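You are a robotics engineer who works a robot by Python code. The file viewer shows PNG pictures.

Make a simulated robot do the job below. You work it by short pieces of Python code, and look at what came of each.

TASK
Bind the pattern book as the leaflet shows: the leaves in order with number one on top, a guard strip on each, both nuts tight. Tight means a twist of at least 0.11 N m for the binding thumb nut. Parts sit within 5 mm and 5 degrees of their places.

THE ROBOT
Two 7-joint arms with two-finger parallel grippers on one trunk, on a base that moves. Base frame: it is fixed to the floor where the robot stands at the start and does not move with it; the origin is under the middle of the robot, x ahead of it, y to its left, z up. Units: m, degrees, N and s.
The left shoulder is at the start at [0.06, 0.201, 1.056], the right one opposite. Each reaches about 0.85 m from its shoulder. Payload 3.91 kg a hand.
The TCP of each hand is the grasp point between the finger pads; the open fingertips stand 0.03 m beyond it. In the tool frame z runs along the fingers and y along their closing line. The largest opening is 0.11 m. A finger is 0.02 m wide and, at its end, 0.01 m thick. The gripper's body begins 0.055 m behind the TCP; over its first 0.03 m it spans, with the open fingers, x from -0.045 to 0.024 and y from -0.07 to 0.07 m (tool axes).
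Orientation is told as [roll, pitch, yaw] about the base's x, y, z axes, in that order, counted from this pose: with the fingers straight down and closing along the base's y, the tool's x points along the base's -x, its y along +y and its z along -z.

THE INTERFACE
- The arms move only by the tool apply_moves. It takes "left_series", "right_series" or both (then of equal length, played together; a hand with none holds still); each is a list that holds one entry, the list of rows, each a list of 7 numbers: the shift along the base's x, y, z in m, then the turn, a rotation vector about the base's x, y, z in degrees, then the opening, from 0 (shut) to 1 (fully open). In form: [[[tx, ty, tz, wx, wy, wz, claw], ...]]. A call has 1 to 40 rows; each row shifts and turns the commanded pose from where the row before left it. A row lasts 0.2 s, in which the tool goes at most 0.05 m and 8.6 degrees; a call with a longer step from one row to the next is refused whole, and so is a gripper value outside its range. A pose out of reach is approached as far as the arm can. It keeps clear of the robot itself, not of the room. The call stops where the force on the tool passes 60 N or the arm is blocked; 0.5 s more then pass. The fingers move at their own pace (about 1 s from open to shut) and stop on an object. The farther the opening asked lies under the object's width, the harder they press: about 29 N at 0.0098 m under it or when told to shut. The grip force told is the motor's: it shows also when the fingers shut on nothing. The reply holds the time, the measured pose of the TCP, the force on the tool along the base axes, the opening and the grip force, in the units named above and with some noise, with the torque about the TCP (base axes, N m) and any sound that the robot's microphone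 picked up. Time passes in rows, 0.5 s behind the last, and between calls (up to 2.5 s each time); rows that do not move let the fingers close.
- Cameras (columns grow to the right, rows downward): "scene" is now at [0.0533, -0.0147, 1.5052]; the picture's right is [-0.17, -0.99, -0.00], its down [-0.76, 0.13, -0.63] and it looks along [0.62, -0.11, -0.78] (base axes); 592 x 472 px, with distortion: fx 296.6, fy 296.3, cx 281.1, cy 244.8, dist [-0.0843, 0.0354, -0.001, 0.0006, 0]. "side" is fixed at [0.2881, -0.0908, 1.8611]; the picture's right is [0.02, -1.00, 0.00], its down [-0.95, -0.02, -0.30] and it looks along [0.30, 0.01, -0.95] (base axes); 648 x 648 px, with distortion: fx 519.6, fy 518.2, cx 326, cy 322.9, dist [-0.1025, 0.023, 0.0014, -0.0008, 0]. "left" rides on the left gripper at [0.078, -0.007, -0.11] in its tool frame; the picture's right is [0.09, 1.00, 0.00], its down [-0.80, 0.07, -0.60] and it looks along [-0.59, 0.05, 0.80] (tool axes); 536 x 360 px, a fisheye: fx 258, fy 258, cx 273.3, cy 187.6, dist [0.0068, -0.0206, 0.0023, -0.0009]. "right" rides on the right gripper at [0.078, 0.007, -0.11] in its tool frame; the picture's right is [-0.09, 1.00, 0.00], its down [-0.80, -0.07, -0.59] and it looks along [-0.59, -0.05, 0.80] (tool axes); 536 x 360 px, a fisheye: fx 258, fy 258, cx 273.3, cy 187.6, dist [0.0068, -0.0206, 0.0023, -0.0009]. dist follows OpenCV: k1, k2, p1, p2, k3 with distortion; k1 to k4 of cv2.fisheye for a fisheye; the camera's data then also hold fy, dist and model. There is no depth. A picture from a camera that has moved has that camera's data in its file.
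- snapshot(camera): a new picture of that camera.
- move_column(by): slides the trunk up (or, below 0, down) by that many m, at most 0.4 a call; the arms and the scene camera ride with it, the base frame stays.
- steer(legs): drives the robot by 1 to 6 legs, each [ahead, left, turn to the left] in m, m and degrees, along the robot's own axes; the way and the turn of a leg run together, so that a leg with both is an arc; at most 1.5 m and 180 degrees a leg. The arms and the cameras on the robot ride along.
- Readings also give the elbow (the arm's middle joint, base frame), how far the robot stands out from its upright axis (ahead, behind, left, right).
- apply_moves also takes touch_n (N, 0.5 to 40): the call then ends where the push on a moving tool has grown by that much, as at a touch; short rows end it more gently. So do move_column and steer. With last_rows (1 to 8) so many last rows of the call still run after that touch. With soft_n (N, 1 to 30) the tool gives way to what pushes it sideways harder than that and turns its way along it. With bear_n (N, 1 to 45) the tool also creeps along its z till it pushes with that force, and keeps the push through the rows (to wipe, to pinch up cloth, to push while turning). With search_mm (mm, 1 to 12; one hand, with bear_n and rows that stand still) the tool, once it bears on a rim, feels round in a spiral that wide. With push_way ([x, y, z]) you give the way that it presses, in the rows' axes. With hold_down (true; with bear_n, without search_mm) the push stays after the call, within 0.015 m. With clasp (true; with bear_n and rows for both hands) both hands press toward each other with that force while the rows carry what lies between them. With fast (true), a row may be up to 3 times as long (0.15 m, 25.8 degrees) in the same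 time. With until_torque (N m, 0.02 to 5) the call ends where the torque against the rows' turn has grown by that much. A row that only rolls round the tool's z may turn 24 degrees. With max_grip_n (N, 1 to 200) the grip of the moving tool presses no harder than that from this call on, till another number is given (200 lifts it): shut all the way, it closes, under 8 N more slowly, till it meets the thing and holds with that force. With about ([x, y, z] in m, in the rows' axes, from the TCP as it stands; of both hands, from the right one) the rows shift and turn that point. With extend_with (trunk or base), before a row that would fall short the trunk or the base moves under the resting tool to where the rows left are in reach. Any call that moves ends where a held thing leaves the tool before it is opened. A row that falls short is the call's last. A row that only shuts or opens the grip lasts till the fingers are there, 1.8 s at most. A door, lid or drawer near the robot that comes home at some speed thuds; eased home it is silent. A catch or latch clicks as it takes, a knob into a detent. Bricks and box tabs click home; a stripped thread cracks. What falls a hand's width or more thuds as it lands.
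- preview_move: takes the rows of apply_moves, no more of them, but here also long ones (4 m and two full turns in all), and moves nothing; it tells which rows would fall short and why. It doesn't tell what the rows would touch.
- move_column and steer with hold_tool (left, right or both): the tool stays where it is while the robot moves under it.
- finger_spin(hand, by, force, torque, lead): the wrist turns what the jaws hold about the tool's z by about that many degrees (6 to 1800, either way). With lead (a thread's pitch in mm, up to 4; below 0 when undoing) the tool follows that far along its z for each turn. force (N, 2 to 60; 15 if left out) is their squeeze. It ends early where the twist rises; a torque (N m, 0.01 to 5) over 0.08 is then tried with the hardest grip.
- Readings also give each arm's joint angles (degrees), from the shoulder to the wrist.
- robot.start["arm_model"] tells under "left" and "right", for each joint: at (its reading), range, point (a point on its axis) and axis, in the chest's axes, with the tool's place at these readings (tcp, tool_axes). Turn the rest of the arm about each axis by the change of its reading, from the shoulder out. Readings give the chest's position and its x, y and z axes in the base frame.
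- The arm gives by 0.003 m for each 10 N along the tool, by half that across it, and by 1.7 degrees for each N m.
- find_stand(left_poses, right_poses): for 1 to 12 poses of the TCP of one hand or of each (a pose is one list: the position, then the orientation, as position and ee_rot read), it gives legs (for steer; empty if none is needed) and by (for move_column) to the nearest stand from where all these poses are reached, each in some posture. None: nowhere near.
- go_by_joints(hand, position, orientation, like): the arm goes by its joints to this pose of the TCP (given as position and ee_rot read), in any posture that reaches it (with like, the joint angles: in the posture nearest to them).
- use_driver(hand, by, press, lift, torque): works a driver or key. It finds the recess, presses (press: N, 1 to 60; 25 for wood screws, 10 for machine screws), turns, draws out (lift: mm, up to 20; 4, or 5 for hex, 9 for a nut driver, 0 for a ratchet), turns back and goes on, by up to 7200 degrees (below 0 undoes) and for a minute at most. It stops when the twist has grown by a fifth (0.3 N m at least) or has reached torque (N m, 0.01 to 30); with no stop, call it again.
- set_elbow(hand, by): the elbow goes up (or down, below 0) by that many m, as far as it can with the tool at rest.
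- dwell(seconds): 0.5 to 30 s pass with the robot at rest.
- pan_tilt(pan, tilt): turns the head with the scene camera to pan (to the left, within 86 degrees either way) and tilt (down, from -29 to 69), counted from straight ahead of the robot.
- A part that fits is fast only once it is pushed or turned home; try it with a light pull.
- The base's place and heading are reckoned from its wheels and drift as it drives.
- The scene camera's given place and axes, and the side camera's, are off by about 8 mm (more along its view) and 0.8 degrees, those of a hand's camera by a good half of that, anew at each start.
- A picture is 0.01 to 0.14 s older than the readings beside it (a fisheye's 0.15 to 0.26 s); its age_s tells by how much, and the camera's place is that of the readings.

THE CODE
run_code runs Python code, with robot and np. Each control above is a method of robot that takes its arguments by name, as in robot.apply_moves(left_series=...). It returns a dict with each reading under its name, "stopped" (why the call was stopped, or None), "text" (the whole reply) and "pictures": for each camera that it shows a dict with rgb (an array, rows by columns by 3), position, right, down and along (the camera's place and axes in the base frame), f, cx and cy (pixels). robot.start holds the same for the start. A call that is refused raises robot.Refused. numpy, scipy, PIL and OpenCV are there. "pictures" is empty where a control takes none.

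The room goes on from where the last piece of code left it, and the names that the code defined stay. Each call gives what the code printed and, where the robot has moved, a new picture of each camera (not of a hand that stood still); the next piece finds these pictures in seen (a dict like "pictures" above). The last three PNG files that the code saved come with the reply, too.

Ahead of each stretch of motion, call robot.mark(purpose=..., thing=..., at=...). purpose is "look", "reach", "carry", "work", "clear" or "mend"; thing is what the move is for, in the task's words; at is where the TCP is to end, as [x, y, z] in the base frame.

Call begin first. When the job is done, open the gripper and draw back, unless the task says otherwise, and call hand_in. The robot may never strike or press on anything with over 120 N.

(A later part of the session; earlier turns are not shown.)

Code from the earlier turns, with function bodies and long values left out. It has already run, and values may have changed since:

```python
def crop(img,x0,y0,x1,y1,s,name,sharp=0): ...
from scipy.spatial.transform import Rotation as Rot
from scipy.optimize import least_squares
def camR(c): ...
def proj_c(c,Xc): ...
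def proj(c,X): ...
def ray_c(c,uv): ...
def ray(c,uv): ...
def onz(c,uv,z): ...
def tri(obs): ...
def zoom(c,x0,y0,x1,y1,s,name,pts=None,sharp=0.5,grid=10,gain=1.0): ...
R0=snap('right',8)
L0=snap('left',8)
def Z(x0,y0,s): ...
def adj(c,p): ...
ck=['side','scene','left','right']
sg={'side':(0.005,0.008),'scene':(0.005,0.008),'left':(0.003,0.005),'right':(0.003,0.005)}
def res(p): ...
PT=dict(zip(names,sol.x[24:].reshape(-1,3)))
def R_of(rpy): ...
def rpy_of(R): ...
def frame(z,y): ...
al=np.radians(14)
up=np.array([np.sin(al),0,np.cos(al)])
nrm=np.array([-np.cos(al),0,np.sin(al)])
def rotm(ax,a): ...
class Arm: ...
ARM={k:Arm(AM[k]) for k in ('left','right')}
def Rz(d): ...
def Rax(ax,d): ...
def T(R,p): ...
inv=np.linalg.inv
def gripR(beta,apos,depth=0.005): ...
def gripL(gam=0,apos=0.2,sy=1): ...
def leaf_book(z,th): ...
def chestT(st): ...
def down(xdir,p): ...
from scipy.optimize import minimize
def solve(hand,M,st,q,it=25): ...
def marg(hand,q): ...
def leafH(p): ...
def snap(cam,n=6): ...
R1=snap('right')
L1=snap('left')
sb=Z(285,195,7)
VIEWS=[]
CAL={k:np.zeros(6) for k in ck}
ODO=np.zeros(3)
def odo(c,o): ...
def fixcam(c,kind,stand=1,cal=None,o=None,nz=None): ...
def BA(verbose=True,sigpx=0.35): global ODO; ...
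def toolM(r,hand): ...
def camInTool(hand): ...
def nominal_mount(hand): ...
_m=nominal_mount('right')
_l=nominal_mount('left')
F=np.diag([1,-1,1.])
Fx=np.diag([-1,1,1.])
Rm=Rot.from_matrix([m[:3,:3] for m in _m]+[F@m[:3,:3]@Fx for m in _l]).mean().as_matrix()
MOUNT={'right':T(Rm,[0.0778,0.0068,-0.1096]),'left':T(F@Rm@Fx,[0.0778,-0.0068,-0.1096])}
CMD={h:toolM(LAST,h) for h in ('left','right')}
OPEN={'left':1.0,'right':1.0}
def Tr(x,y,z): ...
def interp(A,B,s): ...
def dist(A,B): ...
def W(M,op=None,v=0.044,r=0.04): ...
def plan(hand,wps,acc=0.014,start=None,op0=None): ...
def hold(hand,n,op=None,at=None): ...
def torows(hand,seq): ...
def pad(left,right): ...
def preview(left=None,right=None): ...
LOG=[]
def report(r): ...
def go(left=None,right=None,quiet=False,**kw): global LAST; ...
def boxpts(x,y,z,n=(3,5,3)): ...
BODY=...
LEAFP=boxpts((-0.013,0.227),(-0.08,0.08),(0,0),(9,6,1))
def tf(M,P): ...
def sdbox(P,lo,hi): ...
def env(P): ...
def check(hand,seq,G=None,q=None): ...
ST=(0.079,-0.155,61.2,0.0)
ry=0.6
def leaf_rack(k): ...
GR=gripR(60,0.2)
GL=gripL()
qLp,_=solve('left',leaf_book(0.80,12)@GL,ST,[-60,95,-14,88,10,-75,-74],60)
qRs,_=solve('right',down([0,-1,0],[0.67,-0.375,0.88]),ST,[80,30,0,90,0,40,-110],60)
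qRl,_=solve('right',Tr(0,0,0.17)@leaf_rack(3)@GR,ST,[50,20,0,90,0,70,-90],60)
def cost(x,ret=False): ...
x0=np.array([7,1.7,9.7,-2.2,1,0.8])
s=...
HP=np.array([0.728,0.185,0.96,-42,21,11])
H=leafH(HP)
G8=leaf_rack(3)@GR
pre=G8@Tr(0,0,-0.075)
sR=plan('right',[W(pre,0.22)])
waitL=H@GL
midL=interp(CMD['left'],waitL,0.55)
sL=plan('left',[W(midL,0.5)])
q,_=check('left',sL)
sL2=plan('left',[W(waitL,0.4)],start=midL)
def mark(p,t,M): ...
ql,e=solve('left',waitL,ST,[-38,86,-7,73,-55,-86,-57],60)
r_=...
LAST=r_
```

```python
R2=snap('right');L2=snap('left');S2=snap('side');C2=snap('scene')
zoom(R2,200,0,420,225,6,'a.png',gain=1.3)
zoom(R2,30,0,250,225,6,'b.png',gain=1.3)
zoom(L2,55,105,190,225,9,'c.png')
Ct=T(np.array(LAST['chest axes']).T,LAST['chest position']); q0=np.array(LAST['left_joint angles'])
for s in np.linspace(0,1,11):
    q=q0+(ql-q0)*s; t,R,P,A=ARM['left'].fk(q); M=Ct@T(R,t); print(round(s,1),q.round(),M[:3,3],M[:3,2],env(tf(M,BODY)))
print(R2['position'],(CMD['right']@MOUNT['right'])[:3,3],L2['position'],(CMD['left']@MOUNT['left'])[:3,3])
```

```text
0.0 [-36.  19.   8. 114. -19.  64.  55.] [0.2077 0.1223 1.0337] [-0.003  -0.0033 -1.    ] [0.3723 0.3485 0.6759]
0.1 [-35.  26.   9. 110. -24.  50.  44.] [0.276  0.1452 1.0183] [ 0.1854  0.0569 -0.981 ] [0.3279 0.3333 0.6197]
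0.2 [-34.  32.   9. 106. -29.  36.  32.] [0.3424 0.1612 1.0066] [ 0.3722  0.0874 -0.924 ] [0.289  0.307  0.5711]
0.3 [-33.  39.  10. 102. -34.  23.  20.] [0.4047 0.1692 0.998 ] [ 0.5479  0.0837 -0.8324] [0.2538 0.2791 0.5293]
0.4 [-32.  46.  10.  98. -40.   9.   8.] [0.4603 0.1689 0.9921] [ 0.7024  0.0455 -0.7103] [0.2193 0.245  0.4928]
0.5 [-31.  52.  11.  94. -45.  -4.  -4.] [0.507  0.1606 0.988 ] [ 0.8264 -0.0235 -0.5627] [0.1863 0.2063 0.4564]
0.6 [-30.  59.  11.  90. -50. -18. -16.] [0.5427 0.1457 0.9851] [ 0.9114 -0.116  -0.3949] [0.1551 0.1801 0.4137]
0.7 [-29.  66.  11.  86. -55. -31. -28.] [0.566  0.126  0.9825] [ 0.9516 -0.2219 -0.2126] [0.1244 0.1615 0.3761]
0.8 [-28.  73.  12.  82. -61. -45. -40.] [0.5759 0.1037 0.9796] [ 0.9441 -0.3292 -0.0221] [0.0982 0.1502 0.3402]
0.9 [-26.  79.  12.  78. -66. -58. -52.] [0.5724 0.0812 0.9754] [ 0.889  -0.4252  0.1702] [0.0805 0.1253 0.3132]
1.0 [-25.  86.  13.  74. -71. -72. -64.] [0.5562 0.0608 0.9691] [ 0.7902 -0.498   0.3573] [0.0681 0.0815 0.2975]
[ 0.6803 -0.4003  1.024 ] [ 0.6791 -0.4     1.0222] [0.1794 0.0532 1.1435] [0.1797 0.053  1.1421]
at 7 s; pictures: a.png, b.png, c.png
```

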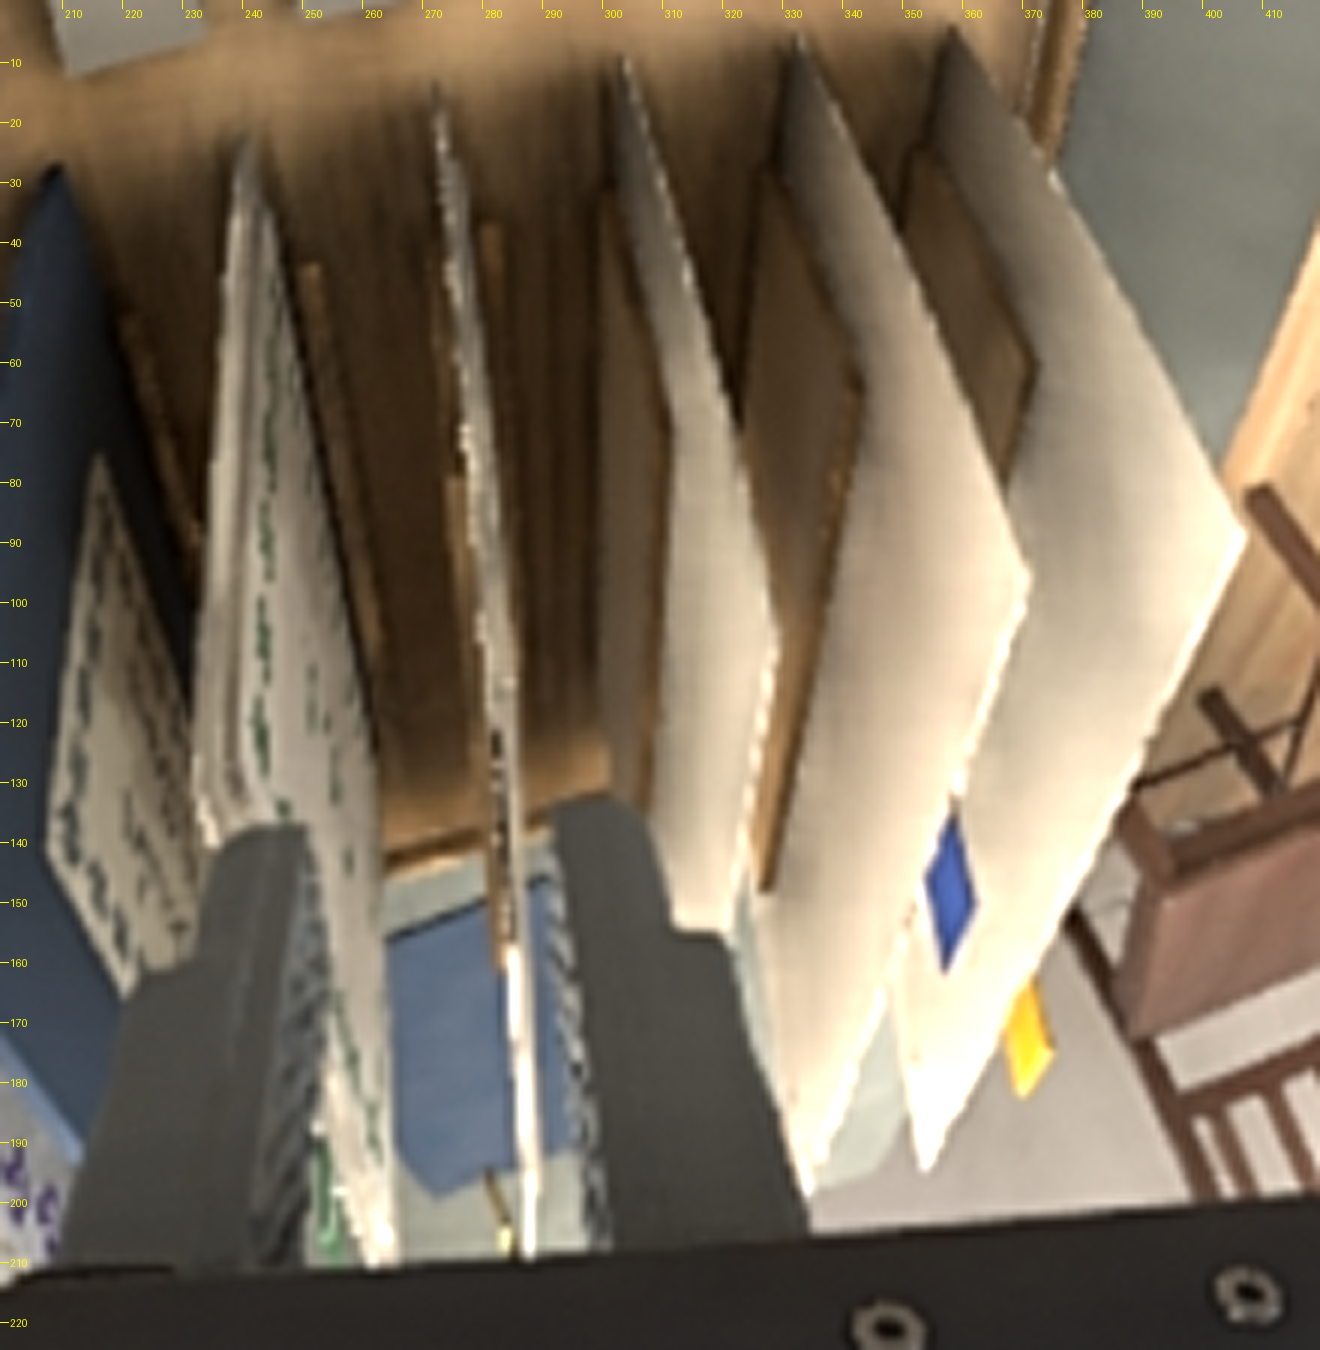

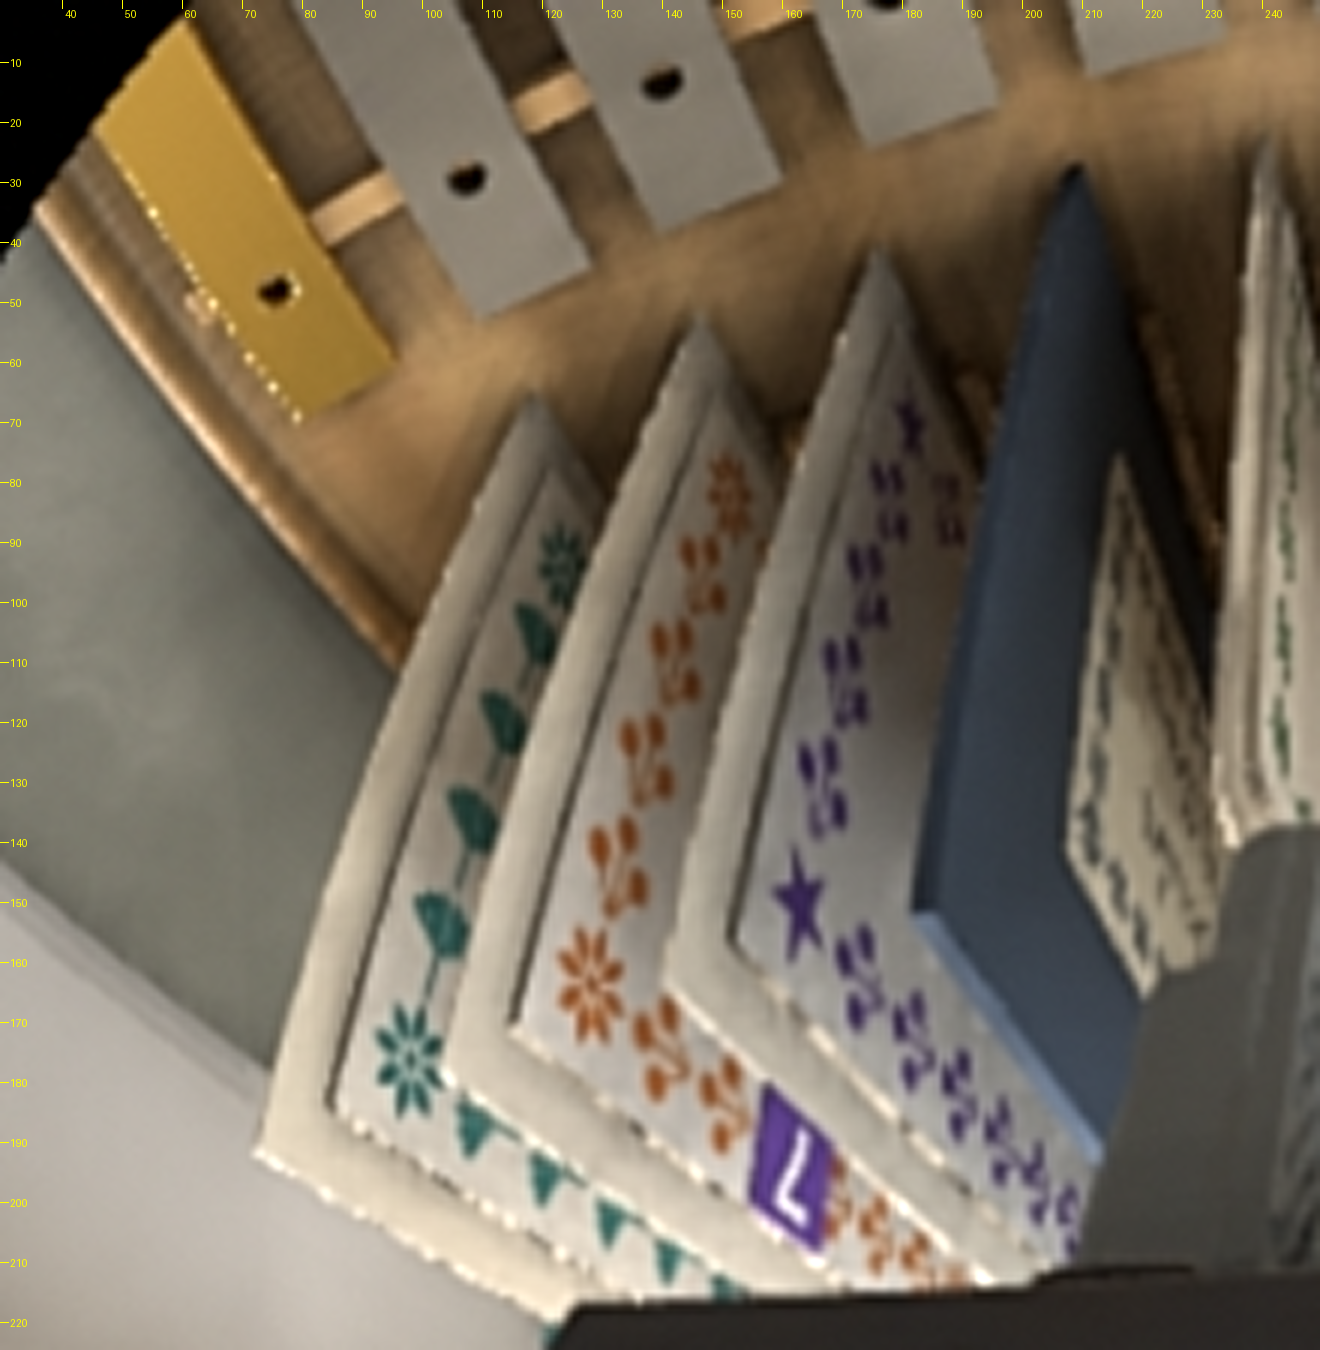

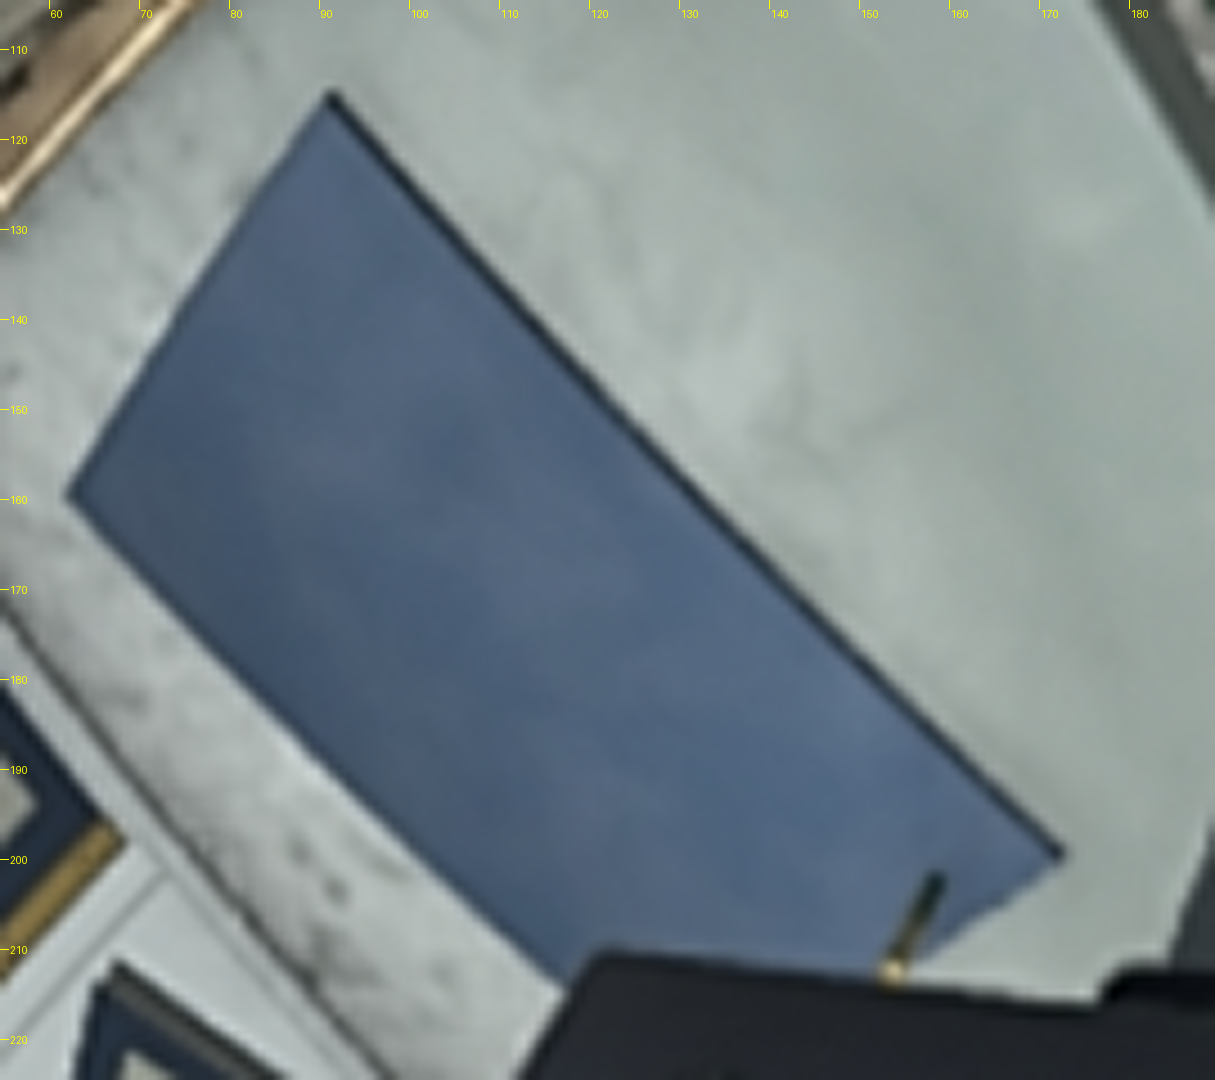

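```python
a=Z(200,0,6); b=Z(30,0,6); l=Z(55,105,9); sa=Z(400,225,7)
VIEWS[0]['obs'].update({'s6L':sa(205,261),'s5L':sa(210,366),'barL':sa(203,147),'L6TR':sb(960,941),'L5flTR':sb(820,175),'L2flTR':sb(825,284),'L7flTR':sb(824,397)})
VIEWS.append(dict(cam=R2,kind='right',stand=1,obs={'L3TR':a(1244,537),'L6TR':a(1029,582),'L3TL':a(927,1170),'L3BR':a(952,30),'tab6':a(950,893),
  'L5TR':b(254,1156),'L7TR':b(664,985),'covTR':b(918,912),'tab7':b(792,1167),'s6L':b(467,178),'s5L':b(662,81),'barL':b(279,290),'L5flTR':b(410,1060),'L2flTR':b(590,986),'L7flTR':b(798,903),'bkFL':a(438,1196),'pFb':a(488,1172)}))
VIEWS.append(dict(cam=L2,kind='left',stand=1,obs={'bkNR':l(332,93),'bkFR':l(66,494),'bkNL':l(1065,854),'pNb':l(938,877)}))
# gripper points seen by the hand cameras, tool frame, shared between the hands
f=Z(90,115,4)
GRIP={'right':{'tipA':(f(1070,63),0.11,1,1),'tipB':(f(1061,170),0.11,-1,1),'tipC':(f(394,116),0.11,1,-1),'tipD':(f(418,212),0.11,-1,-1),'tipE':(a(552,813),0.024,1,1),'tipF':(a(306,826),0.024,1,-1)},
      'left':{'tipA':(f(1080,143),0.11,1,1),'tipB':(f(1047,236),0.11,-1,1),'tipC':(f(386,84),0.11,1,-1),'tipD':(f(396,185),0.11,-1,-1)}}
def BA(verbose=True,sigpx=0.35,show=None):
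    global ODO,GP
    cnt={}
    for v in VIEWS:
        for n in v['obs']: cnt[n]=cnt.get(n,0)+1
    nm=[n for n in cnt if cnt[n]>=2]; ix={n:i for i,n in enumerate(nm)}
    X0=np.array([PT[n] if n in PT else tri([(fixcam(v['cam'],v['kind'],v['stand']),np.array(v['obs'][n])) for v in VIEWS if n in v['obs']])[0] for n in nm])
    nv=len(VIEWS); o0=31+6*nv
    VI=[([ix[n] for n in v['obs'] if n in ix],np.array([v['obs'][n] for n in v['obs'] if n in ix])) for v in VIEWS]
    flat=[[ix[n] for n in g if n in ix] for g in (['bkNL','bkNR','bkFL','bkFR'],['s%d%s'%(i,s) for i in range(7) for s in 'LR'],['nutA','nutB'],['fF','fN'],['pNt','pFt'])]
    def res(p):
        X=p[o0:].reshape(-1,3); out=[]
        for j,v in enumerate(VIEWS):
            i=ck.index(v['kind']); c=fixcam(v['cam'],v['kind'],v['stand'],p[6*i:6*i+6],p[24:27],p[31+6*j:37+6*j])
            out.append(((proj(c,X[VI[j][0]])-VI[j][1])/sigpx).ravel())
        for i,k in enumerate(ck): out.append(np.r_[p[6*i:6*i+3]/sg[k][0],p[6*i+3:6*i+6]/sg[k][1]])
        out.append(p[24:27]/[0.005,0.005,0.01]); g=p[27:31]; out.append(g/[0.001,0.001,0.0007,0.001])
        for h in GRIP:
            i=ck.index(h); c=adj(toolcam(h),p[6*i:6*i+6])
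            for uv,w,sx,sy in GRIP[h].values(): out.append((proj(c,[g[0]+sx*(0.01+g[1]),sy*(w/2+g[2]),0.03+g[3]])[0]-uv)/0.6)
        for gidx in flat: out.append((X[gidx,2]-X[gidx,2].mean())/0.0005)
        out.append((p[31:o0].reshape(-1,6)/[5e-4,5e-4,5e-4,1.5e-3,1.5e-3,1.5e-3]).ravel())
        return np.concatenate(out)
    p0=np.r_[np.concatenate([CAL[k] for k in ck]),ODO,np.zeros(4),np.zeros(6*nv),X0.ravel()]
    s=least_squares(res,p0,loss='soft_l1',x_scale=1e-3,max_nfev=20)
    for i,k in enumerate(ck): CAL[k]=s.x[6*i:6*i+6]
    ODO=s.x[24:27]; GP=s.x[27:31]
    for n in nm: PT[n]=s.x[o0:].reshape(-1,3)[ix[n]]
    cov=np.linalg.inv(s.jac.T@s.jac); sd=np.sqrt(np.diag(cov))
    for i,k in enumerate(ck): print(k,(CAL[k][:3]*1000).round(1),np.degrees(CAL[k][3:]).round(2),'sd',(sd[6*i:6*i+3]*1000).round(1),np.degrees(sd[6*i+3:6*i+6]).round(2))
    print('odo',ODO[:2]*1000,np.degrees(ODO[2]),'grip',GP*1000)
    for j,v in enumerate(VIEWS):
        v['fit']=fixcam(v['cam'],v['kind'],v['stand'],nz=s.x[31+6*j:37+6*j])
        e=proj(v['fit'],[PT[n] for n in v['obs'] if n in ix])-VI[j][1]; ns=[n for n in v['obs'] if n in ix]
        print(j,v['kind'],'rms',np.sqrt((e**2).mean()).round(2),'nz',(s.x[31+6*j:34+6*j]*1000).round(1),np.degrees(s.x[34+6*j:37+6*j]).round(2),[(n,x.round(1).tolist()) for n,x in zip(ns,e) if np.abs(x).max()>0.9])
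    for n in nm:
        if show is None or n.startswith(show): print(n,PT[n],(sd[o0:].reshape(-1,3)[ix[n]]*1000).round(1))
def toolcam(h):
    c={k:R1[k] for k in ('f','fy','cx','cy','dist','model')}; M=MOUNT[h]; c['position']=M[:3,3]; c['right'],c['down'],c['along']=M[:3,:3].T; return c
BA()
```

```text
side [-3.2 -3.4  2.6] [ 0.31 -0.37 -0.19] sd [2.8 3.5 3.3] [0.19 0.17 0.17]
scene [-2.   6.7 -3.1] [-0.23 -0.16  0.64] sd [2.4 3.4 2.5] [0.21 0.18 0.17]
left [ 1.  -2.7 -0.8] [0.17 0.16 0.19] sd [0.6 1.9 2.1] [0.17 0.17 0.12]
right [ 0.6  1.1 -3.9] [0.2  0.04 0.17] sd [0.6 1.8 2.2] [0.15 0.15 0.13]
odo [ 0.4877 -0.8639] 0.5510365022045203 grip [ 0.9696 -0.5744  0.24    3.67  ]
0 side rms 0.37 nz [-0.1  0.   0. ] [ 0.01 -0.01  0.01] [('barL', [3.4, 0.5])]
1 scene rms 0.24 nz [-0.   0.1 -0. ] [-0.02 -0.    0.04] [('L5TR', [0.1, -1.0])]
2 left rms 0.32 nz [ 0.3 -0.1  0.1] [-0.04 -0.02 -0.01] [('trayNL', [-0.1, 1.1])]
3 right rms 0.2 nz [-0.5  0.2  0.1] [ 0.05  0.06 -0.01] []
4 right rms 0.26 nz [-1.5  0.1  2. ] [0.01 0.   0.04] []
5 left rms 0.22 nz [-0.1  0.2  0.1] [0.09 0.01 0.04] []
6 right rms 0.31 nz [-4.2 -3.8 -5.8] [-0.13  0.3   0.02] [('L3BR', [0.1, -1.0]), ('bkFL', [-0.9, 0.2])]
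7 left rms 0.12 nz [ 0. -0. -0.] [ 0.   -0.   -0.02] []
s0L [ 0.5146 -0.3202  0.7651] [2.1 2.2 3.9]
s0R [ 0.5156 -0.4232  0.765 ] [2.3 2.5 3.9]
s1L [ 0.5538 -0.3204  0.765 ] [2.3 2.2 3.9]
s1R [ 0.5551 -0.4224  0.7649] [2.4 2.6 3.9]
s2L [ 0.6316 -0.3194  0.7651] [2.6 2.3 3.9]
s2R [ 0.6326 -0.4211  0.7653] [2.7 2.7 3.9]
s3R [ 0.6729 -0.4212  0.765 ] [2.8 2.7 3.9]
s4R [ 0.7122 -0.4206  0.766 ] [3.  2.8 4.1]
s5R [ 0.7518 -0.4204  0.7654] [3.2 2.8 3.9]
s6R [ 0.7896 -0.4201  0.7645] [3.4 2.9 4. ]
barR [ 0.8331 -0.4216  0.761 ] [4.6 3.4 6.5]
fF [ 0.7715 -0.4801  0.7551] [3.6 3.2 4.5]
fN [ 0.6702 -0.4817  0.755 ] [3.1 3.1 4.5]
nutA [ 0.5966 -0.3604  0.7666] [2.5 2.4 4. ]
nutB [ 0.5727 -0.4937  0.7666] [2.6 3.  4. ]
trayNR [ 0.4864 -0.5172  0.7597] [2.8 3.3 4.7]
trayFR [ 0.8689 -0.5171  0.7538] [5.  4.1 6.8]
trayNL [ 0.4803 -0.0172  0.7617] [1.8 1.7 3.7]
L3holeB [ 0.5107 -0.0448  0.7831] [1.9 1.6 3.5]
L3holeT [ 0.5342 -0.0442  0.8823] [2.  1.6 3.3]
L3TL [ 0.5416 -0.0302  0.9096] [1.9 1.6 3.1]
L3TR [ 0.5445 -0.268   0.9106] [2.1 2.  3.2]
L3BR [ 0.5065 -0.2677  0.7576] [2.  2.  3.8]
L3BL [ 0.504  -0.0328  0.7564] [2.1 1.7 4.1]
L3flBL [ 0.5085 -0.086   0.7818] [2.  1.7 3.7]
L3flBR [ 0.5108 -0.2427  0.7801] [2.1 1.9 3.7]
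L3flTL [ 0.5335 -0.0856  0.8836] [1.9 1.6 3.3]
L3flTR [ 0.5363 -0.2425  0.883 ] [2.3 2.1 4.3]
tab3 [ 0.5466 -0.1292  0.9152] [2.3 1.8 4.7]
tab6 [ 0.5823 -0.2024  0.9188] [2.1 1.8 3.1]
tab1 [ 0.6203 -0.0793  0.9158] [2.6 1.7 4. ]
tab8 [ 0.658  -0.2519  0.9169] [2.6 2.1 3.5]
tab4 [ 0.6924 -0.1521  0.9195] [3.  1.9 3.7]
tab7 [ 0.7661 -0.2249  0.919 ] [2.9 2.1 3.2]
tab2 [ 0.8049 -0.1016  0.9164] [3.4 2.  3.6]
tab5 [ 0.8424 -0.1757  0.9172] [3.6 2.1 3.7]
covTL [ 0.727  -0.028   0.9133] [3.  1.8 3.7]
covTR [ 0.7276 -0.269   0.9165] [2.7 2.2 3.2]
L5TL [ 0.8387 -0.0281  0.9066] [3.8 2.1 3.9]
L5TR [ 0.8374 -0.2654  0.9118] [3.3 2.3 3.4]
bkNL [0.498  0.2611 0.7495] [2.1 2.3 3.9]
bkNR [0.5406 0.0221 0.7496] [2.1 1.7 3.8]
bkFL [0.6579 0.2907 0.7497] [2.9 2.5 3.9]
pNb [0.5307 0.2518 0.752 ] [2.3 2.3 4. ]
pFb [0.6294 0.2691 0.7533] [2.7 2.5 4.2]
pNt [0.5328 0.2536 0.7926] [2.4 2.4 4. ]
pFt [0.6314 0.2708 0.7922] [2.8 2.5 4.1]
bkFR [0.7016 0.0506 0.7496] [2.9 1.9 3.9]
L6TL [ 0.5791 -0.03    0.9084] [2.8 1.8 5.5]
L1TL [ 0.6169 -0.03    0.9063] [2.8 1.7 4.6]
L8TL [ 0.6542 -0.0293  0.9067] [2.9 1.8 4.2]
L4TL [ 0.6914 -0.0292  0.9051] [3.1 1.8 4. ]
L7TL [ 0.7645 -0.0289  0.9086] [3.3 1.9 3.8]
L2TL [ 0.8005 -0.0283  0.9089] [3.5 2.  3.7]
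L8TR [ 0.6568 -0.2684  0.906 ] [2.7 2.3 3.7]
L1TR [ 0.6199 -0.2691  0.9049] [2.5 2.2 3.7]
L4TR [ 0.6928 -0.2675  0.9078] [2.9 2.3 3.7]
L7TR [ 0.7641 -0.2652  0.9113] [2.9 2.2 3.2]
L2TR [ 0.8037 -0.2668  0.9083] [3.5 2.4 3.7]
L4holeT [ 0.684  -0.0423  0.88  ] [3.1 1.8 4.3]
L8holeT [ 0.6472 -0.0422  0.877 ] [3.  1.8 4.8]
L1holeT [ 0.6094 -0.0427  0.8789] [3.1 1.8 5.8]
covholeT [ 0.7179 -0.0419  0.8856] [3.2 1.8 4.1]
s6L [ 0.7878 -0.3171  0.7657] [3.1 2.5 3.9]
s5L [ 0.7502 -0.3174  0.7642] [2.9 2.5 4. ]
barL [ 0.8196 -0.3232  0.7832] [13.1  8.4 23.5]
L6TR [ 0.5814 -0.2676  0.9114] [2.2 2.1 3.3]
L5flTR [ 0.8286 -0.2388  0.8864] [3.2 2.3 3.4]
L2flTR [ 0.7918 -0.2393  0.8865] [3.  2.2 3.3]
L7flTR [ 0.7557 -0.2385  0.8847] [2.8 2.2 3.3]
at 7 s; pictures: none, as the robot has not moved
```

```python
print(R2['age_s'],R1['age_s'],np.abs(R2['f32']-seen['right']['rgb']).mean())
def adj(c,p):
    q=dict(c); R=c['R'] if 'R' in c else camR(c); R2_=Rot.from_rotvec(p[3:6]).as_matrix()@R
    q['position']=c['position']+R.T@p[:3]; q['right'],q['down'],q['along']=R2_
    if len(p)>6: q['f']=c['f']*(1+p[6]); q['fy']=c['fy']*(1+p[6])
    return q
CAL={k:np.r_[CAL[k][:6],0] for k in ck}
def BA(sigpx=0.35,show=None,sf=1e-4,snz=(5e-4,1.5e-3),sgrip=0.001,smount=1.0):
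    global ODO,GP
    cnt={}
    for v in VIEWS:
        for n in v['obs']: cnt[n]=cnt.get(n,0)+1
    nm=[n for n in cnt if cnt[n]>=2]; ix={n:i for i,n in enumerate(nm)}
    X0=np.array([tri([(v.get('fit') or fixcam(v['cam'],v['kind'],v['stand']),np.array(v['obs'][n])) for v in VIEWS if n in v['obs']])[0] for n in nm])
    nv=len(VIEWS); o0=35+6*nv
    VI=[([ix[n] for n in v['obs'] if n in ix],np.array([v['obs'][n] for n in v['obs'] if n in ix])) for v in VIEWS]
    flat=[[ix[n] for n in g if n in ix] for g in (['bkNL','bkNR','bkFL','bkFR'],['s%d%s'%(i,s) for i in range(7) for s in 'LR'],['nutA','nutB'],['fF','fN'],['pNt','pFt'],['barL','barR'])]
    rob=lambda r: r/(1+(r/2.5)**2)**0.25
    def res(p):
        X=p[o0:].reshape(-1,3); out=[]
        for j,v in enumerate(VIEWS):
            i=ck.index(v['kind']); c=fixcam(v['cam'],v['kind'],v['stand'],p[7*i:7*i+7],p[28:31],p[35+6*j:41+6*j])
            out.append(rob((proj(c,X[VI[j][0]])-VI[j][1])/sigpx).ravel())
        for i,k in enumerate(ck): out.append(np.r_[p[7*i:7*i+3]/(sg[k][0]*smount*np.array([1,1,1.6])),p[7*i+3:7*i+6]/(sg[k][1]*smount),p[7*i+6]/sf])
        out.append(p[28:31]/[0.005,0.005,0.01]); g=p[31:35]; out.append(g/(np.array([1,1,0.7,1])*sgrip))
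        for h in GRIP:
            i=ck.index(h); c=adj(toolcam(h),p[7*i:7*i+7])
            for uv,w,sx,sy in GRIP[h].values(): out.append((proj(c,[g[0]+sx*(0.01+g[1]),sy*(w/2+g[2]),0.03+g[3]])[0]-uv)/0.6)
        for gidx in flat: out.append((X[gidx,2]-X[gidx,2].mean())/0.0005)
        out.append((p[35:o0].reshape(-1,6)/np.repeat(snz,3)).ravel())
        return np.concatenate(out)
    p0=np.r_[np.concatenate([CAL[k] for k in ck]),ODO,np.zeros(4),np.zeros(6*nv),X0.ravel()]
    s=least_squares(res,p0,x_scale=1e-3,max_nfev=14,ftol=1e-4)
    for i,k in enumerate(ck): CAL[k]=s.x[7*i:7*i+7]
    ODO=s.x[28:31]; GP=s.x[31:35]
    for n in nm: PT[n]=s.x[o0:].reshape(-1,3)[ix[n]]
    cov=np.linalg.inv(s.jac.T@s.jac); sd=np.sqrt(np.diag(cov)); print('chi2',2*s.cost,'dof',len(s.fun)-len(s.x),s.nfev)
    for i,k in enumerate(ck): print(k,(CAL[k][:3]*1000).round(1),np.degrees(CAL[k][3:6]).round(2),'f%',round(CAL[k][6]*100,2),'sd',(sd[7*i:7*i+3]*1000).round(1),np.degrees(sd[7*i+3:7*i+6]).round(2))
    print('odo',ODO[:2]*1000,np.degrees(ODO[2]),'grip',GP*1000)
    for j,v in enumerate(VIEWS):
        v['fit']=fixcam(v['cam'],v['kind'],v['stand'],nz=s.x[35+6*j:41+6*j])
        e=proj(v['fit'],[PT[n] for n in v['obs'] if n in ix])-VI[j][1]; ns=[n for n in v['obs'] if n in ix]
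        print(j,v['kind'],'rms',np.sqrt((e**2).mean()).round(2),'nz',(s.x[35+6*j:38+6*j]*1000).round(1),np.degrees(s.x[38+6*j:41+6*j]).round(2),[(n,x.round(1).tolist()) for n,x in zip(ns,e) if np.abs(x).max()>0.9])
    for n in nm:
        if show is None or n.startswith(show): print(n,PT[n],(sd[o0:].reshape(-1,3)[ix[n]]*1000).round(1))
sh=('bk','L3T','L6T','L7T','s0','s6','bar','p')
BA(show=sh)
BA(show=sh,sf=0.01,sgrip=0.003)
```

```text
0.188 0.189 5.9847136
chi2 157.26401909004153 dof 250 14
side [-2.2 -0.   5.5] [ 0.25 -0.32 -0.06] f% 0.0 sd [2.1 2.5 2.3] [0.15 0.14 0.14]
scene [ 0.2  6.8 -3. ] [-0.44 -0.06  0.69] f% -0.0 sd [2.  2.2 1.9] [0.16 0.16 0.13]
left [ 1.6  0.3 -5.2] [0.23 0.38 0.35] f% -0.0 sd [0.4 0.9 1.2] [0.14 0.12 0.08]
right [ 0.4  4.1 -8.3] [ 0.3  -0.17  0.23] f% -0.0 sd [0.4 0.9 1.2] [0.11 0.11 0.08]
odo [ 1.7876 -0.6654] 0.680104205516374 grip [-0.02   -0.4497  0.8674  0.1247]
0 side rms 0.18 nz [-0. -0.  0.] [ 0.01 -0.01 -0.  ] []
1 scene rms 0.19 nz [ 0.   0.1 -0. ] [-0.02 -0.    0.02] []
2 left rms 0.29 nz [ 0.1 -0.1  0.1] [-0.03 -0.01 -0.02] [('trayNL', [-0.2, 1.1])]
3 right rms 0.17 nz [-0.1  0.2 -0.1] [ 0.05 -0.03 -0.02] []
4 right rms 0.22 nz [0.2 0.2 0.1] [ 0.   -0.04  0.1 ] [('L3flBL', [-0.4, -0.9])]
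5 left rms 0.24 nz [-0.2  0.2 -0.1] [0.06 0.05 0.05] []
6 right rms 0.18 nz [ 0.1 -0.4 -0.1] [-0.03  0.04 -0.08] []
7 left rms 0.16 nz [-0.1 -0.  -0.1] [-0.01  0.02 -0.01] []
s0L [ 0.5123 -0.3157  0.7779] [0.9 1.2 1.4]
s0R [ 0.5137 -0.4172  0.7777] [1.  1.3 1.4]
s6R [ 0.7833 -0.4127  0.7777] [1.4 1.5 1.4]
barR [ 0.823  -0.4122  0.7799] [1.7 1.6 2. ]
L3TL [ 0.538  -0.03    0.9195] [0.7 0.9 1.1]
L3TR [ 0.5419 -0.2648  0.9186] [0.7 1.1 1. ]
bkNL [0.4932 0.2566 0.7636] [1.1 1.3 1.5]
bkNR [0.5361 0.0217 0.7635] [0.9 1.  1.4]
bkFL [0.6502 0.2864 0.7639] [1.4 1.5 1.5]
pNb [0.5253 0.2475 0.7663] [1.2 1.4 1.7]
pFb [0.6228 0.2654 0.7669] [1.3 1.5 1.8]
pNt [0.5272 0.2492 0.8064] [1.2 1.4 1.7]
pFt [0.6242 0.2664 0.8061] [1.4 1.5 1.8]
bkFR [0.6944 0.0501 0.7638] [1.3 1.  1.5]
L6TL [ 0.574  -0.0299  0.9208] [2.  1.1 4.5]
L7TL [ 0.7562 -0.0279  0.9205] [1.7 1.  2. ]
L7TR [ 0.7599 -0.2614  0.9191] [0.8 1.1 1.1]
s6L [ 0.782  -0.3128  0.7776] [1.  1.2 1.4]
barL [ 0.8219 -0.3128  0.78  ] [1.3 1.3 1.9]
L6TR [ 0.5784 -0.2642  0.9191] [0.7 1.1 1.1]
chi2 151.80675262791414 dof 250 5
side [-3.1 -0.3  3.4] [ 0.24 -0.34 -0.02] f% 0.01 sd [2.2 2.6 6.1] [0.15 0.14 0.14]
scene [-0.2  6.4 -2.3] [-0.45 -0.06  0.72] f% -0.26 sd [2.1 2.4 5.6] [0.17 0.16 0.13]
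left [ 1.1  0.8 -4. ] [0.26 0.26 0.36] f% -0.43 sd [0.7 1.4 1.8] [0.14 0.19 0.09]
right [ 0.5  4.6 -7.5] [ 0.33 -0.16  0.25] f% -0.35 sd [0.4 1.4 1.8] [0.12 0.11 0.09]
odo [ 1.5323 -0.0068] 0.6089854038384005 grip [-0.9978 -0.424   1.0767  0.5843]
0 side rms 0.17 nz [-0. -0.  0.] [ 0.01 -0.01 -0.  ] []
1 scene rms 0.18 nz [-0.   0.1 -0. ] [-0.02 -0.    0.03] []
2 left rms 0.28 nz [-0.  -0.2  0.2] [-0.05 -0.   -0.02] [('trayNL', [-0.2, 1.1])]
3 right rms 0.17 nz [-0.   0.2 -0. ] [ 0.04 -0.01 -0.01] []
4 right rms 0.22 nz [0.3 0.2 0.1] [ 0.01 -0.07  0.09] [('L3flBL', [-0.3, -0.9])]
5 left rms 0.25 nz [-0.2  0.2 -0. ] [0.06 0.04 0.05] []
6 right rms 0.18 nz [ 0.1 -0.2 -0.2] [-0.02  0.03 -0.07] []
7 left rms 0.17 nz [-0.1  0.  -0.1] [ 0.    0.02 -0.01] []
s0L [ 0.5121 -0.3156  0.7786] [1.  1.5 1.7]
s0R [ 0.5134 -0.4172  0.7785] [1.1 1.7 1.7]
s6R [ 0.7834 -0.4129  0.7784] [1.5 1.9 1.7]
barR [ 0.8232 -0.4125  0.7808] [1.8 1.9 2.3]
L3TL [ 0.538  -0.0295  0.9203] [0.8 1.2 1.6]
L3TR [ 0.5419 -0.2646  0.9193] [0.7 1.4 1.5]
bkNL [0.4931 0.2572 0.7646] [1.3 1.5 1.8]
bkNR [0.536  0.0221 0.7644] [1.  1.2 1.7]
bkFL [0.6503 0.287  0.765 ] [1.5 1.7 1.8]
pNb [0.5252 0.2481 0.7673] [1.3 1.6 2. ]
pFb [0.6229 0.266  0.768 ] [1.4 1.7 2.1]
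pNt [0.5271 0.2498 0.8076] [1.3 1.6 2.1]
pFt [0.6242 0.267  0.8073] [1.5 1.7 2.1]
bkFR [0.6945 0.0505 0.7648] [1.4 1.2 1.8]
L6TL [ 0.5741 -0.0293  0.9213] [2.  1.4 4.6]
L7TL [ 0.7565 -0.0275  0.9211] [1.8 1.3 2.3]
L7TR [ 0.7599 -0.2614  0.92  ] [0.9 1.5 1.6]
s6L [ 0.7822 -0.3129  0.7784] [1.1 1.5 1.7]
barL [ 0.8222 -0.3129  0.7808] [1.4 1.6 2.2]
L6TR [ 0.5785 -0.2639  0.9198] [0.8 1.5 1.5]
at 7 s; pictures: none, as the robot has not moved
```

```python
BA(show=('L3','L8','cov','L5T','nut','f','tray','s'))
d=lambda a,b: round(float(np.linalg.norm(PT[a]-PT[b])),4)
print('leaf len',d('L3TL','L3TR'),d('L3BL','L3BR'),'h',d('L3TR','L3BR'),d('L3TL','L3BL'),'holes',d('L3holeT','L3holeB'),d('s0L','s0R'),d('s6L','s6R'),d('pNb','pFb'),'cover',d('covTL','covTR'),'back',d('bkNL','bkNR'),d('bkNL','bkFL'),d('bkNR','bkFR'))
v=PT['L3TR']-PT['L3BR']; print('lean',np.degrees(np.arctan2(v[0],v[2]))); v=PT['L3flTL']-PT['L3flBL']; print('lean',np.degrees(np.arctan2(v[0],v[2])))
```

```text
chi2 157.17744692552697 dof 250 5
side [-2.2 -0.   5.5] [ 0.25 -0.32 -0.06] f% 0.0 sd [2.1 2.5 2.3] [0.15 0.14 0.14]
scene [ 0.2  6.8 -3. ] [-0.44 -0.06  0.69] f% -0.0 sd [2.  2.2 1.9] [0.16 0.16 0.13]
left [ 1.6  0.3 -5.2] [0.23 0.38 0.35] f% -0.0 sd [0.4 0.9 1.2] [0.14 0.12 0.08]
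right [ 0.4  4.1 -8.3] [ 0.3  -0.17  0.23] f% -0.0 sd [0.4 0.9 1.2] [0.11 0.11 0.08]
odo [ 1.7896 -0.6652] 0.6799001149919809 grip [-0.0198 -0.4496  0.8676  0.1244]
0 side rms 0.18 nz [-0. -0.  0.] [ 0.01 -0.01 -0.  ] []
1 scene rms 0.18 nz [ 0.   0.1 -0. ] [-0.02 -0.    0.02] []
2 left rms 0.29 nz [ 0.1 -0.1  0.1] [-0.03 -0.01 -0.02] [('trayNL', [-0.2, 1.1])]
3 right rms 0.17 nz [-0.1  0.2 -0.1] [ 0.05 -0.03 -0.02] []
4 right rms 0.22 nz [0.2 0.2 0.1] [ 0.   -0.04  0.1 ] [('L3flBL', [-0.4, -0.9])]
5 left rms 0.24 nz [-0.2  0.2 -0.1] [0.06 0.05 0.05] []
6 right rms 0.18 nz [ 0.1 -0.4 -0.1] [-0.03  0.04 -0.08] []
7 left rms 0.16 nz [-0.1 -0.  -0.1] [-0.01  0.02 -0.01] []
s0L [ 0.5123 -0.3157  0.7779] [0.9 1.2 1.4]
s0R [ 0.5137 -0.4172  0.7777] [1.  1.3 1.4]
s1L [ 0.551  -0.3158  0.7778] [0.9 1.2 1.4]
s1R [ 0.5526 -0.4162  0.7777] [1.  1.3 1.4]
s2L [ 0.6276 -0.3145  0.7777] [1.1 1.3 1.4]
s2R [ 0.6292 -0.4148  0.7777] [1.1 1.4 1.4]
s3R [ 0.6688 -0.4147  0.7776] [1.2 1.4 1.4]
s4R [ 0.7078 -0.4141  0.7777] [1.3 1.4 1.4]
s5R [ 0.7466 -0.4135  0.7777] [1.3 1.5 1.4]
s6R [ 0.7833 -0.4127  0.7777] [1.4 1.5 1.4]
fF [ 0.7648 -0.4712  0.7704] [1.6 1.7 2.1]
fN [ 0.6652 -0.4732  0.7703] [1.4 1.7 2. ]
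nutA [ 0.5928 -0.3547  0.7802] [1.1 1.3 1.7]
nutB [ 0.5699 -0.4857  0.7802] [1.3 1.6 1.8]
trayNR [ 0.4843 -0.5088  0.7745] [1.3 1.9 2.3]
trayFR [ 0.8595 -0.5062  0.7715] [2.9 2.4 4.1]
trayNL [ 0.4773 -0.0172  0.7743] [0.8 1.  1.5]
L3holeB [ 0.5075 -0.0442  0.7951] [0.8 0.9 1.4]
L3holeT [ 0.5306 -0.0437  0.8928] [0.8 0.9 1.4]
L3TL [ 0.538  -0.03    0.9195] [0.7 0.9 1.1]
L3TR [ 0.5419 -0.2648  0.9186] [0.7 1.1 1. ]
L3BR [ 0.5048 -0.2644  0.7689] [0.8 1.1 1.2]
L3BL [ 0.5004 -0.0324  0.7696] [1.2 1.  2. ]
L3flBL [ 0.5053 -0.0849  0.794 ] [0.9 1.  1.5]
L3flBR [ 0.5083 -0.2395  0.7924] [1.  1.1 1.6]
L3flTL [ 0.5302 -0.0846  0.8939] [0.8 0.9 1.4]
L3flTR [ 0.533  -0.2391  0.8944] [1.3 1.2 2.8]
covTL [ 0.7193 -0.0273  0.9252] [1.6 1.  2. ]
covTR [ 0.7238 -0.2653  0.9242] [0.7 1.1 1. ]
L5TL [ 0.829  -0.0267  0.9188] [1.8 1.1 2. ]
L5TR [ 0.8328 -0.2609  0.9196] [1.  1.2 1.1]
L8TL [ 0.6476 -0.0289  0.919 ] [1.7 1.  2.7]
L8TR [ 0.6517 -0.2637  0.9173] [1.2 1.3 2. ]
L8holeT [ 0.6406 -0.0415  0.8902] [1.9 1.  3.4]
covholeT [ 0.7102 -0.0408  0.8982] [1.8 1.  2.4]
s6L [ 0.782  -0.3128  0.7776] [1.  1.2 1.4]
s5L [ 0.7449 -0.3137  0.7775] [0.9 1.2 1.4]
leaf len 0.2349 0.232 h 0.1542 0.1545 holes 0.1004 0.1014 0.0998 0.0992 cover 0.2381 back 0.2388 0.1597 0.1608
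lean 13.898961726546956
lean 13.975280091205686
at 7 s; pictures: none, as the robot has not moved
```

```python
ZT=0.761; LA0,LA1,LB=-0.0125,0.2225,0.0775
ry=0.85
def leaf_rack(k): return T(Rz(ry)@np.c_[[0,-1,0],up,nrm],np.array([0.519,-0.0435,0.8442])+Rz(ry)@np.array([0.0364*k,0,0]))
def gripR(beta,apos,depth=0.006):
    z=-np.array([np.cos(np.radians(beta)),np.sin(np.radians(beta)),0])
    return T(frame(z,[0,0,1]),np.array([apos,LB,0.0003])+z*depth)
def gripL(gam=0,apos=0.195,depth=0.008):
    z=np.array([-np.sin(np.radians(gam)),np.cos(np.radians(gam)),0])
    return T(frame(z,[0,0,1]),np.array([apos,-LB,0.0003])+z*depth)
GR=gripR(60,0.195); GL=gripL()
LEAFP=boxpts((LA0,LA1),(-LB,LB),(0,0),(9,6,1))
def env(P):
    Q=P.copy(); Q[:,0]-=(P[:,2]-0.769)*np.tan(al)
    rack=sdbox(Q,np.array([0.498,-0.267,0.74]),np.array([0.80,-0.026,0.936]))
    table=sdbox(P,np.array([0.368,-0.8,0.71]),np.array([1.0,1.5,ZT]))
    Q=P.copy(); Q[:,0]-=(P[:,2]-ZT)*0.6
    lf=sdbox(Q,np.array([0.748,0.005,0.74]),np.array([0.95,0.44,1.02]))
    return np.array([rack.min(),table.min(),lf.min()])
PN,PF=PT['pNt'].copy(),PT['pFt'].copy()
v=PT['bkNR']-PT['bkNL']+PT['bkFR']-PT['bkFL']; psi=np.arctan2(v[0],-v[1]); print('book yaw',np.degrees(psi),np.degrees(np.arctan2(*(PF-PN)[[1,0]])))
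bA=np.array([np.sin(psi),-np.cos(psi),0]); bB=np.array([np.cos(psi),np.sin(psi),0]); PC=(PN+PF)/2
def leaf_book(z,th): return T(Rax(bB,-th)@np.c_[bA,bB,[0,0,1]],[PC[0],PC[1],z])
corn=np.array([[a_,b_,0] for a_ in (LA0,LA1) for b_ in (-LB,LB)])
zoom(R2,30,0,420,225,3,'a.png',pts=proj(VIEWS[6]['fit'],np.concatenate([tf(leaf_rack(k),corn) for k in range(9)])),gain=1.3,grid=20)
HP=np.array([0.722,0.185,0.972,-42.5,21,11]); H=leafH(HP)
G8=leaf_rack(3)@GR
print(inv(G8)@CMD['right'])
sG=plan('right',[W(G8@Tr(0,0,-0.058),v=0.02,r=0.008),W(G8,v=0.02)])
def carry_wps(k,GRk):
    Lr=leaf_rack(k); L1_=Lr@Tr(0,0.06,0.003); L2_=Lr@Tr(0,0.19,0.012)
    return [W(L1_@GRk,0,v=0.03),W(L2_@GRk,0,r=0.03),W(H@Tr(0,0.065,0)@GRk,0,r=0.02)]
sC=plan('right',carry_wps(3,GR),start=G8)
q,_=check('right',sG); q,o=check('right',sC,GR,q); print(o[:,3].round(3))
preview(right=sG+sC+plan('right',[W(H@GR)],start=sC[-1][0]))
waitL=H@GL
ql,e=solve('left',waitL,ST,[-38,86,-7,73,-55,-86,-57],60); print(ql,e,rpy_of(waitL[:3,:3]))
q0=np.array(LAST['left_joint angles']); jp=[]
for s in np.linspace(0,1,26)[1:]:
    s=s*s*(3-2*s); t,R,P,A=ARM['left'].fk(q0+(ql-q0)*s); jp.append((Ct@T(R,t),0.4))
jp[-1]=(waitL,0.4); print(np.abs(np.array(torows('left',jp))).max(0))
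preview(left=jp)
preview(left=jp[1::2]+plan('left',[W(leaf_book(0.83,12)@GL),W(leaf_book(0.79,14)@GL)],start=waitL))
```

```text
book yaw 10.484137865267737 10.099156699153768
[[ 1.     -0.0037 -0.0011  0.0109]
 [ 0.0037  1.     -0.0021 -0.0088]
 [ 0.0011  0.0021  1.     -0.0704]
 [ 0.      0.      0.      1.    ]]
right 6 rows; body clearance rack/table/leaflet [0.013 0.171 0.265] leaf [9. 9. 9.] ik err 0.0 margin 20.0 q end [  59.   22.  -26.   97.   31.   71. -125.]
right 18 rows; body clearance rack/table/leaflet [0.014 0.177 0.138] leaf [-0.096  0.014  0.062] ik err 0.0 margin 6.0 q end [ 62.  29.   5.  73.  46.  93. -34.]
[-0.096 -0.085 -0.084 -0.08  -0.044 -0.009  0.016  0.02   0.021  0.023  0.028  0.032  0.038  0.047  0.058  0.068  0.078  0.082]
every row is in reach
[-25.2008  84.0847  13.1134  75.4976 -71.0466 -71.3873 -63.3262] 3.112183598142777e-16 [ 111.3579  -10.2612 -126.0006]
[0.0326 0.0116 0.0049 5.7226 7.4048 8.0386 0.4   ]
every row is in reach
every row is in reach
at 7 s; pictures: scene, side, a.png
```

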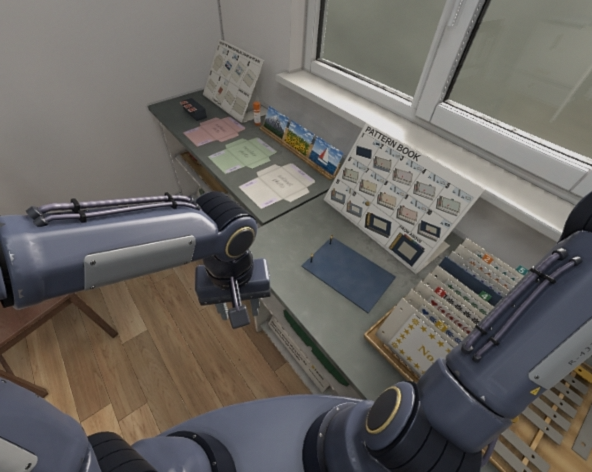

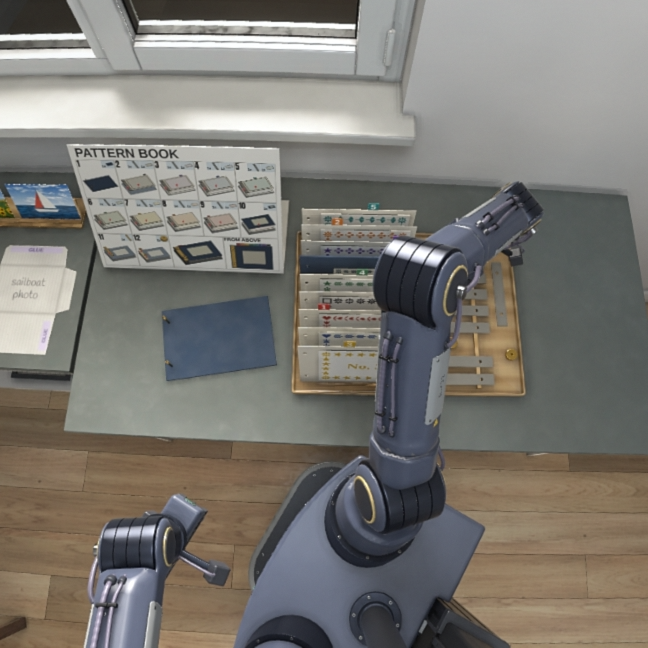

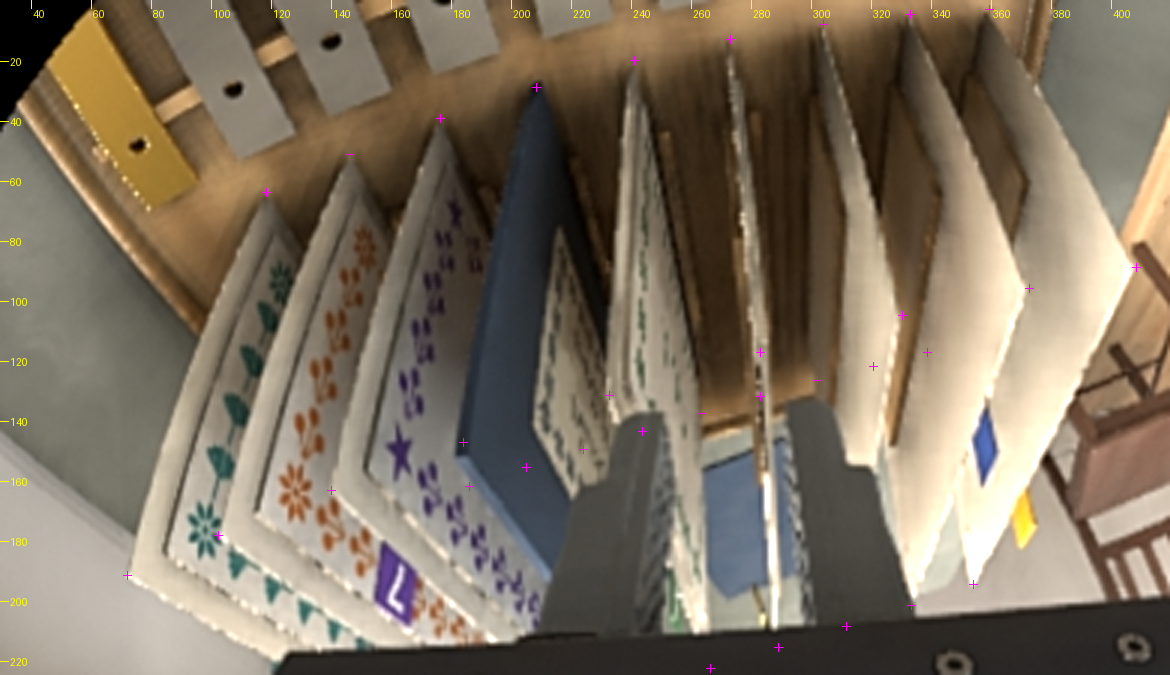

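```python
sG=plan('right',[W(G8@Tr(0,0,-0.058),v=0.006,r=0.008),W(G8,v=0.008)],acc=0.004); print(len(sG))
sG=sG+hold('right',len(jp)-len(sG),0,at=G8) if len(jp)-len(sG)>=5 else sG+hold('right',5,0,at=G8)
mark('reach','leaf number 8',G8)
go(right=sG,left=jp)
R3=snap('right');L3=snap('left');S3=snap('side')
zoom(R3,160,20,400,225,5,'a.png',gain=1.3)
```

```text
12
Traceback (most recent call last):
  File "code23", line 5, in <module>
    go(right=sG,left=jp)
    ~~^^^^^^^^^^^^^^^^^^
  File "code15", line 68, in go
    r=robot.apply_moves(**a,**kw); LAST=r
Refused: row 7 steps farther than a row can; nothing moved
at 7 s; pictures: scene, side
```

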